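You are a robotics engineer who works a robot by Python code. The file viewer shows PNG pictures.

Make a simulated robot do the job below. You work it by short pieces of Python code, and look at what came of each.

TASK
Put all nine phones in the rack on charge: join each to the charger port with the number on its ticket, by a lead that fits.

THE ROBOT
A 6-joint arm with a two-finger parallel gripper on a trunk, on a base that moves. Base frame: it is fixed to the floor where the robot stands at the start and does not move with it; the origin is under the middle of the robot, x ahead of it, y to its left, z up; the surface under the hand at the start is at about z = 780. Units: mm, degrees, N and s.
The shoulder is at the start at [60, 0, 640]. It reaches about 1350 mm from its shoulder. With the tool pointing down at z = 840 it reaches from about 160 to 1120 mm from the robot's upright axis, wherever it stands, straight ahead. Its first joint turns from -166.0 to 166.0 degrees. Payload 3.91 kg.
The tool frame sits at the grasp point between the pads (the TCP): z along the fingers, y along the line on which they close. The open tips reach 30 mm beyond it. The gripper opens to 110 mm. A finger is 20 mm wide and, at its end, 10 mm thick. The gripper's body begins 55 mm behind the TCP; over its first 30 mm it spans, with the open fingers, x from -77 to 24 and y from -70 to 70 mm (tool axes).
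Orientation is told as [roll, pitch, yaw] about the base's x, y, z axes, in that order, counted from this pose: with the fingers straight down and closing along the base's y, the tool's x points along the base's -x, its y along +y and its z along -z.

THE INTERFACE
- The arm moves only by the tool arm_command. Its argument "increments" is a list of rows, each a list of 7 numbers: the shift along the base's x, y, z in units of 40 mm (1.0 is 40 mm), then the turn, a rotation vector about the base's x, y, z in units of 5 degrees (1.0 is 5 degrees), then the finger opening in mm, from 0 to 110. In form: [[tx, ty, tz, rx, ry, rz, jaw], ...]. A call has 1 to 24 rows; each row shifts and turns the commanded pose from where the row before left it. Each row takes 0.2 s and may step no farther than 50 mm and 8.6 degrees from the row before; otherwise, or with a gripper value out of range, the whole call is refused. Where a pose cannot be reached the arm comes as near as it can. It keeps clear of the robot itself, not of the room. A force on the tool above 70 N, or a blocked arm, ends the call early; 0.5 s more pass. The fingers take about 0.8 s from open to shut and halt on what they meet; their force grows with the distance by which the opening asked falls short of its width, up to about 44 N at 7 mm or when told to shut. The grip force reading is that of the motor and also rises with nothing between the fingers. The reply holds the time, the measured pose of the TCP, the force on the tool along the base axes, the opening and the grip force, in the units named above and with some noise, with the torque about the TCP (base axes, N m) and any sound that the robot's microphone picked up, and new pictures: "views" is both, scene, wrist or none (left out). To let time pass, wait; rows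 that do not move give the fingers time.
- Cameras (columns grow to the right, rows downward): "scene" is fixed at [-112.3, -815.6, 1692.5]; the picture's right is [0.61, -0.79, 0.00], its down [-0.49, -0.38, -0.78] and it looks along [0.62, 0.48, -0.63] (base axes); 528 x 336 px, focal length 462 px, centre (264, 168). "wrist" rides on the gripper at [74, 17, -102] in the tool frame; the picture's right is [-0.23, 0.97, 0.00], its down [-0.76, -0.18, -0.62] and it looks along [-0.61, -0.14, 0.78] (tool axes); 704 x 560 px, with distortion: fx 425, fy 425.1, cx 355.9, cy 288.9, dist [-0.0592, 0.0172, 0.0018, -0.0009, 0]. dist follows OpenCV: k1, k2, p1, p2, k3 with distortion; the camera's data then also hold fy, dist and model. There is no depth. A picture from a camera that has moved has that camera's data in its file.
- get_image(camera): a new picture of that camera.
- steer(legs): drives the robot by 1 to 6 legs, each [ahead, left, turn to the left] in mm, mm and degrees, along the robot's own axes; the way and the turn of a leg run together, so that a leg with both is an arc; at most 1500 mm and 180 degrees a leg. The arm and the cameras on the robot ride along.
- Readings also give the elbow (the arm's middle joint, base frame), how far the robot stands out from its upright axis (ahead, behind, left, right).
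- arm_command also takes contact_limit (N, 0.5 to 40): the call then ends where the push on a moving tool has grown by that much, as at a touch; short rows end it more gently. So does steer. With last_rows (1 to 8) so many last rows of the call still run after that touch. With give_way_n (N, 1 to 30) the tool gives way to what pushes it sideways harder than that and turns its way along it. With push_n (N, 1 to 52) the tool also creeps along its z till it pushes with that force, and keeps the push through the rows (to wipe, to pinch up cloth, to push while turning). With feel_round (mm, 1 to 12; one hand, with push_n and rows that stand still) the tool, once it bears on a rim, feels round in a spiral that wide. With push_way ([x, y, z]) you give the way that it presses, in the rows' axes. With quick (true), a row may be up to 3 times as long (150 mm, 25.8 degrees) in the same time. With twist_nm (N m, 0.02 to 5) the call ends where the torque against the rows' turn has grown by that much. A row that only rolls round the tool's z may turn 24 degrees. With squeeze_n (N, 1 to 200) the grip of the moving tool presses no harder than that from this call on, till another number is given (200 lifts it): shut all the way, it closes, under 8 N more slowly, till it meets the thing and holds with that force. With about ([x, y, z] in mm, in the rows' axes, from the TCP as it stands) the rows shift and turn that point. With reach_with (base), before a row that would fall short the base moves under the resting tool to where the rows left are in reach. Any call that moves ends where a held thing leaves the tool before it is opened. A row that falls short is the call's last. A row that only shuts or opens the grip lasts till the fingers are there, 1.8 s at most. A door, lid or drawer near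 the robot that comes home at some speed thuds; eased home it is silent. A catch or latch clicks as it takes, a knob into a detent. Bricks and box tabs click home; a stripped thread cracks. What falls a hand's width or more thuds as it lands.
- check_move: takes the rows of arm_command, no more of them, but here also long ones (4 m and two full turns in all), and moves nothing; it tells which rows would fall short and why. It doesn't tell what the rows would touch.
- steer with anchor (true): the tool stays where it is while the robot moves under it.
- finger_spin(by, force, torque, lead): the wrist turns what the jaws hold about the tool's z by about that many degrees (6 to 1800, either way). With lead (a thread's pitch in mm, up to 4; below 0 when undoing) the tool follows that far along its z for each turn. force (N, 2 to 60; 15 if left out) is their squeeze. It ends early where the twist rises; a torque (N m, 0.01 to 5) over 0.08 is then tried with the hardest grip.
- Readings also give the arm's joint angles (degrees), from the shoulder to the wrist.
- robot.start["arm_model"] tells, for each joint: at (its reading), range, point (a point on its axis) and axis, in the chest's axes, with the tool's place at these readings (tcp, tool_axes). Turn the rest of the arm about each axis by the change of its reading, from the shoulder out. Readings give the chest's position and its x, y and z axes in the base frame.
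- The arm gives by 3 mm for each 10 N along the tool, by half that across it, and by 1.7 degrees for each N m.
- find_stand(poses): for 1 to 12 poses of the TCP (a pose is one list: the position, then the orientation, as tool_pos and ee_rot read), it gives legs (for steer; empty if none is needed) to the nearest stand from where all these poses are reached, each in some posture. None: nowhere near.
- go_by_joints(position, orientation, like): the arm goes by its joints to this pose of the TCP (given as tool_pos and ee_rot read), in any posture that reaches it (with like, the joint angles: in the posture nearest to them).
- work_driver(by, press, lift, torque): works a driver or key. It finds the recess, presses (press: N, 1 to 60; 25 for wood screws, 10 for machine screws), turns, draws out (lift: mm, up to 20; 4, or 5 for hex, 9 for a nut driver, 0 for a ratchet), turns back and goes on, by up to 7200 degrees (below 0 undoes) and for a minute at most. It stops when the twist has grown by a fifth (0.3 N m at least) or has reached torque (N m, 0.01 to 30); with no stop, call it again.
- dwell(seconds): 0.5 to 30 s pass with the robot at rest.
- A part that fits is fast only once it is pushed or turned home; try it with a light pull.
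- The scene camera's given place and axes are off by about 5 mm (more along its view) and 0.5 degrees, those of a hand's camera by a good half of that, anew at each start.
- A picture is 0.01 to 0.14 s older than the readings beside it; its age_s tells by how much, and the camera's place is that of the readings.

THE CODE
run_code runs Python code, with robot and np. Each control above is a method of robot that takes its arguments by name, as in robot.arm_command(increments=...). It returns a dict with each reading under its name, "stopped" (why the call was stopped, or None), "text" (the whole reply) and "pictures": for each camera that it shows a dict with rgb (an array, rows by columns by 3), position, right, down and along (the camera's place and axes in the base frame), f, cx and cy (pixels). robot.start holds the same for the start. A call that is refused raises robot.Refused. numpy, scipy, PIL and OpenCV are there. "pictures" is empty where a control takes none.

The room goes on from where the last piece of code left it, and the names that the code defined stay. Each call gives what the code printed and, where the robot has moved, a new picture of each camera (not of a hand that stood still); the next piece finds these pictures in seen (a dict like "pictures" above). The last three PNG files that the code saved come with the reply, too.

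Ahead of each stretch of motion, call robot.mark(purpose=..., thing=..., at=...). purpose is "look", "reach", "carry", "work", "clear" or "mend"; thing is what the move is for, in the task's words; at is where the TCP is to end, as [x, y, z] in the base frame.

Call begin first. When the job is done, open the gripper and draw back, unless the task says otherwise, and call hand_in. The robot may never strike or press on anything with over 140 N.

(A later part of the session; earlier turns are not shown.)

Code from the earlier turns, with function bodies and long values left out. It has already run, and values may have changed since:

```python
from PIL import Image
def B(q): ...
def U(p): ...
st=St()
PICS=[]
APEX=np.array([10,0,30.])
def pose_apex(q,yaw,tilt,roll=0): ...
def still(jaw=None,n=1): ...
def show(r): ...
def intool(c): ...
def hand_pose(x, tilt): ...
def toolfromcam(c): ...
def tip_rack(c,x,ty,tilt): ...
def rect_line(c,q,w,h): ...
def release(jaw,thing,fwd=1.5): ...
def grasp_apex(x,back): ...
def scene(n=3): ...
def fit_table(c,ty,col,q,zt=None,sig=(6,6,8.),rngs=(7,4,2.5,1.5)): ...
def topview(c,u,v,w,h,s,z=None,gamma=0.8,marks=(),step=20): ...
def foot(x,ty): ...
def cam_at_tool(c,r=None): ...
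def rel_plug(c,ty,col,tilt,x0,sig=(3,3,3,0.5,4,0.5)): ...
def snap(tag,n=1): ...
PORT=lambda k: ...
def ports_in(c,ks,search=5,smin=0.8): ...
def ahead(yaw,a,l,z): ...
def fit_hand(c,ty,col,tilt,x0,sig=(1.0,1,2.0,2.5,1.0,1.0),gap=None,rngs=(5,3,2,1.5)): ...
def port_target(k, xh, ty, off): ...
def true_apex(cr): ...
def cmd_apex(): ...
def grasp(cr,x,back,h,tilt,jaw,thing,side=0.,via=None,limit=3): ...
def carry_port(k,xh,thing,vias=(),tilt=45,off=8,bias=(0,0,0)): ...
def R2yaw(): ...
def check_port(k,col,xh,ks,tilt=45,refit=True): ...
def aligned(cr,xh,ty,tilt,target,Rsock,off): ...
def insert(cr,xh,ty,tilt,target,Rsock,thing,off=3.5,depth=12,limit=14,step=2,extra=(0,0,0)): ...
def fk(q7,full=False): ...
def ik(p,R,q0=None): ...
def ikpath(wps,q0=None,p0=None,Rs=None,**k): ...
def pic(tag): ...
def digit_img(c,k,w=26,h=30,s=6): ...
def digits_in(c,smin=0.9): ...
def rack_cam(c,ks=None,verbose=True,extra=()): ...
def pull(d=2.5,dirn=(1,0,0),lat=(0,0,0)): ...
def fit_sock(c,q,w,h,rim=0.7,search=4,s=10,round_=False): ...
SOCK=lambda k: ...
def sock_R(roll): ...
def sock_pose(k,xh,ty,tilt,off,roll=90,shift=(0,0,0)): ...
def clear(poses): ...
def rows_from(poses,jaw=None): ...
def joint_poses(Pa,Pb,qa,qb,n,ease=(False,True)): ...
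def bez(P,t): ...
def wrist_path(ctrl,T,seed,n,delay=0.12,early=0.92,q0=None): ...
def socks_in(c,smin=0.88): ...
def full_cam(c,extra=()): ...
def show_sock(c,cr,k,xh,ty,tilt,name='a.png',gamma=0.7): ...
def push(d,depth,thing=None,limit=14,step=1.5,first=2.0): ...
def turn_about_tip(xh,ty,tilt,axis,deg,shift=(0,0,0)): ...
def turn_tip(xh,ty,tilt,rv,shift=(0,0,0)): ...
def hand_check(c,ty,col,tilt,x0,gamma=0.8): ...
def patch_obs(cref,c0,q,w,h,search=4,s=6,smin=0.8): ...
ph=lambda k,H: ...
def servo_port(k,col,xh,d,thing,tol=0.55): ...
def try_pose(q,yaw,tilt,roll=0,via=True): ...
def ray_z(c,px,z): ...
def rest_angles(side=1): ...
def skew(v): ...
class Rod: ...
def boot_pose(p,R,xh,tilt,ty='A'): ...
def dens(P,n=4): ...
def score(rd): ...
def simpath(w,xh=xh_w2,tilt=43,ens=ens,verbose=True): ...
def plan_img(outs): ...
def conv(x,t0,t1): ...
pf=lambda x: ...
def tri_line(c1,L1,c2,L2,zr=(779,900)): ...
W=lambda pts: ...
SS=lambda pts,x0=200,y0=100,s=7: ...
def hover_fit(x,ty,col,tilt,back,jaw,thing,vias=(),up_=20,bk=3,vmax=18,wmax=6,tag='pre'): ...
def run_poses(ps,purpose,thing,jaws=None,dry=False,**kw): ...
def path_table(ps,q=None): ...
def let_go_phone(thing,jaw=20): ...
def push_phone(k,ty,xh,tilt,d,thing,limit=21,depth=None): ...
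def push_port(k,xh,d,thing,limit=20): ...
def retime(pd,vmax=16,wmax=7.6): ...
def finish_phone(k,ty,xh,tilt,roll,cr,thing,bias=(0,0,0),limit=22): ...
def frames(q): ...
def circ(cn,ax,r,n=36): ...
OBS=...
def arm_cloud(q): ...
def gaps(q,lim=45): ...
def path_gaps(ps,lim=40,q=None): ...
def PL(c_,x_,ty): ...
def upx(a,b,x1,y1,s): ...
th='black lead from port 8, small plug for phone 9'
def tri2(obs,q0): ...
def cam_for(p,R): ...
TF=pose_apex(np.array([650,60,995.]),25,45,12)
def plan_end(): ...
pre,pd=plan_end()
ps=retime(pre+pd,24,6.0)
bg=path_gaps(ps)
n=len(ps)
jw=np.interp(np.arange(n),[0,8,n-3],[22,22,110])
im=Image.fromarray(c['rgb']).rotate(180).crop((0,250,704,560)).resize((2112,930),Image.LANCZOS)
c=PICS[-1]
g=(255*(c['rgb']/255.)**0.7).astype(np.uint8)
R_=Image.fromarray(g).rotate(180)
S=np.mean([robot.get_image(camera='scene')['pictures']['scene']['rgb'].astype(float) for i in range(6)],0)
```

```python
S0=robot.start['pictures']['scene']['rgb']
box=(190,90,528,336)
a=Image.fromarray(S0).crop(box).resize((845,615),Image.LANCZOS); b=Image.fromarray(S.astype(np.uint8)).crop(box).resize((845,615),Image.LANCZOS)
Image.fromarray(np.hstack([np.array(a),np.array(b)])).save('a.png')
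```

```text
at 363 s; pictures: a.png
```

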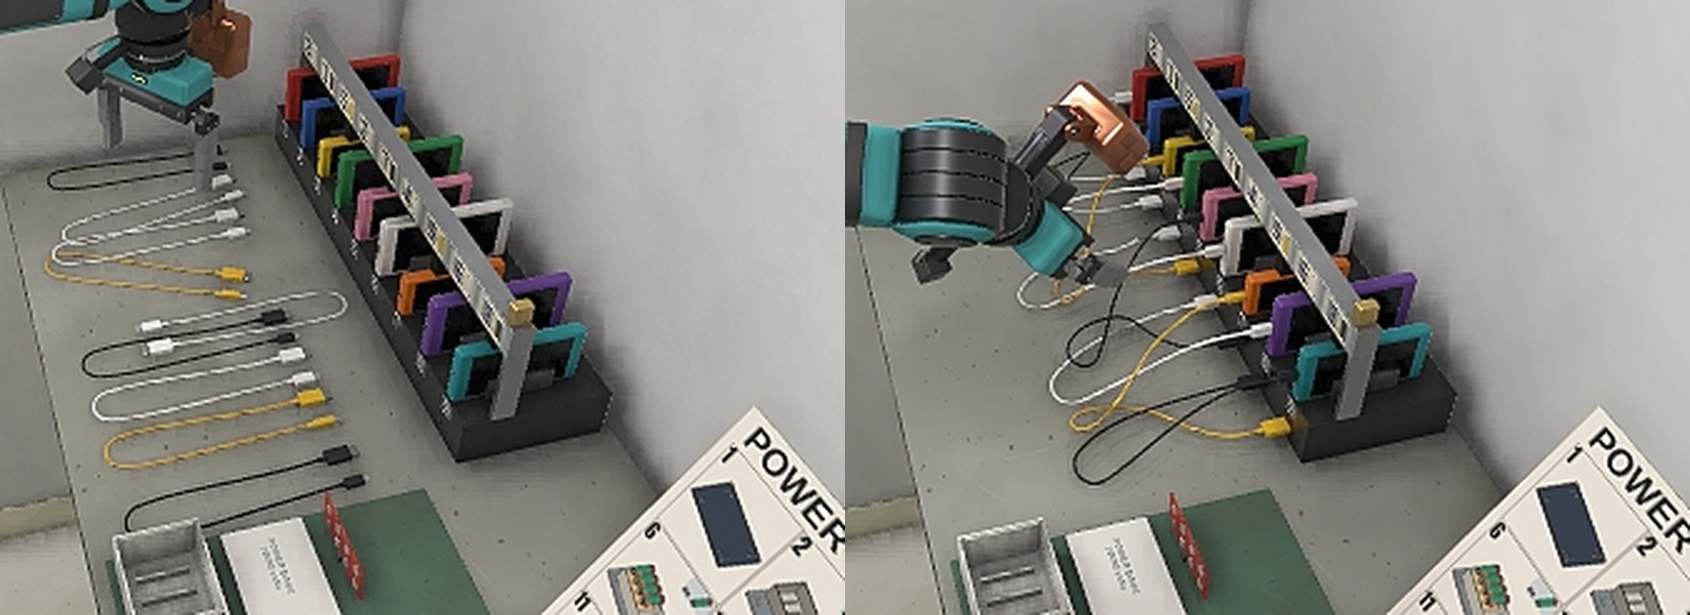

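```python
print([(i,p['tag']) for i,p in enumerate(PICS) if i<=20])
ims=[np.array(Image.fromarray(PICS[i]['rgb']).rotate(180)) for i in (0,44)]
Image.fromarray(np.hstack(ims)).save('a.png')
ims=[np.array(Image.fromarray(PICS[i]['rgb']).rotate(180)) for i in (39,55)]
Image.fromarray(np.hstack(ims)).save('b.png')
```

```text
[(0, 'start'), (1, 'look1'), (2, 'k2A pre'), (3, 'k2A pre2'), (4, 'k2A low'), (5, 'k2A grip'), (6, 'k2A preins'), (7, 'k2A touch'), (8, 'k2A push'), (9, 'k2A push2'), (10, 'k2A push3'), (11, 'w4A pre'), (12, 'w4A low'), (13, 'w4A grip'), (14, 'w4A preins'), (15, 'w4A push'), (16, 'w3A pre'), (17, 'w3A grip'), (18, 'preins 3'), (19, 'w3A push'), (20, 'w3A push2')]
at 363 s; pictures: a.png, b.png
```

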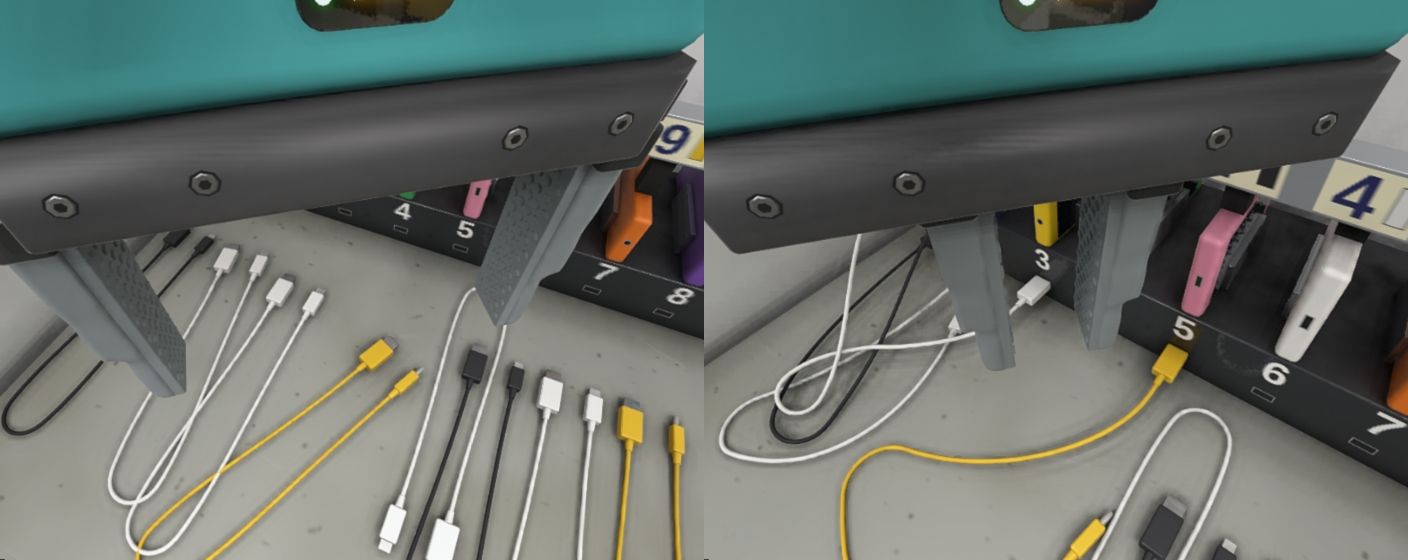

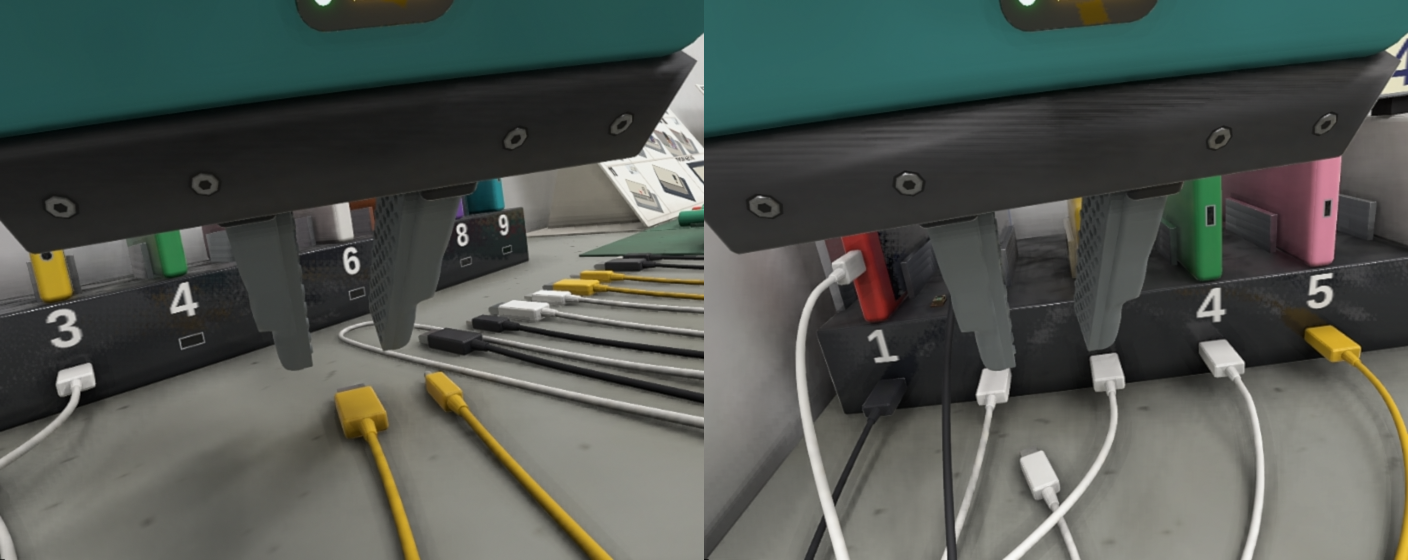

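Request:
hand_in()

```text
Handed in.
```

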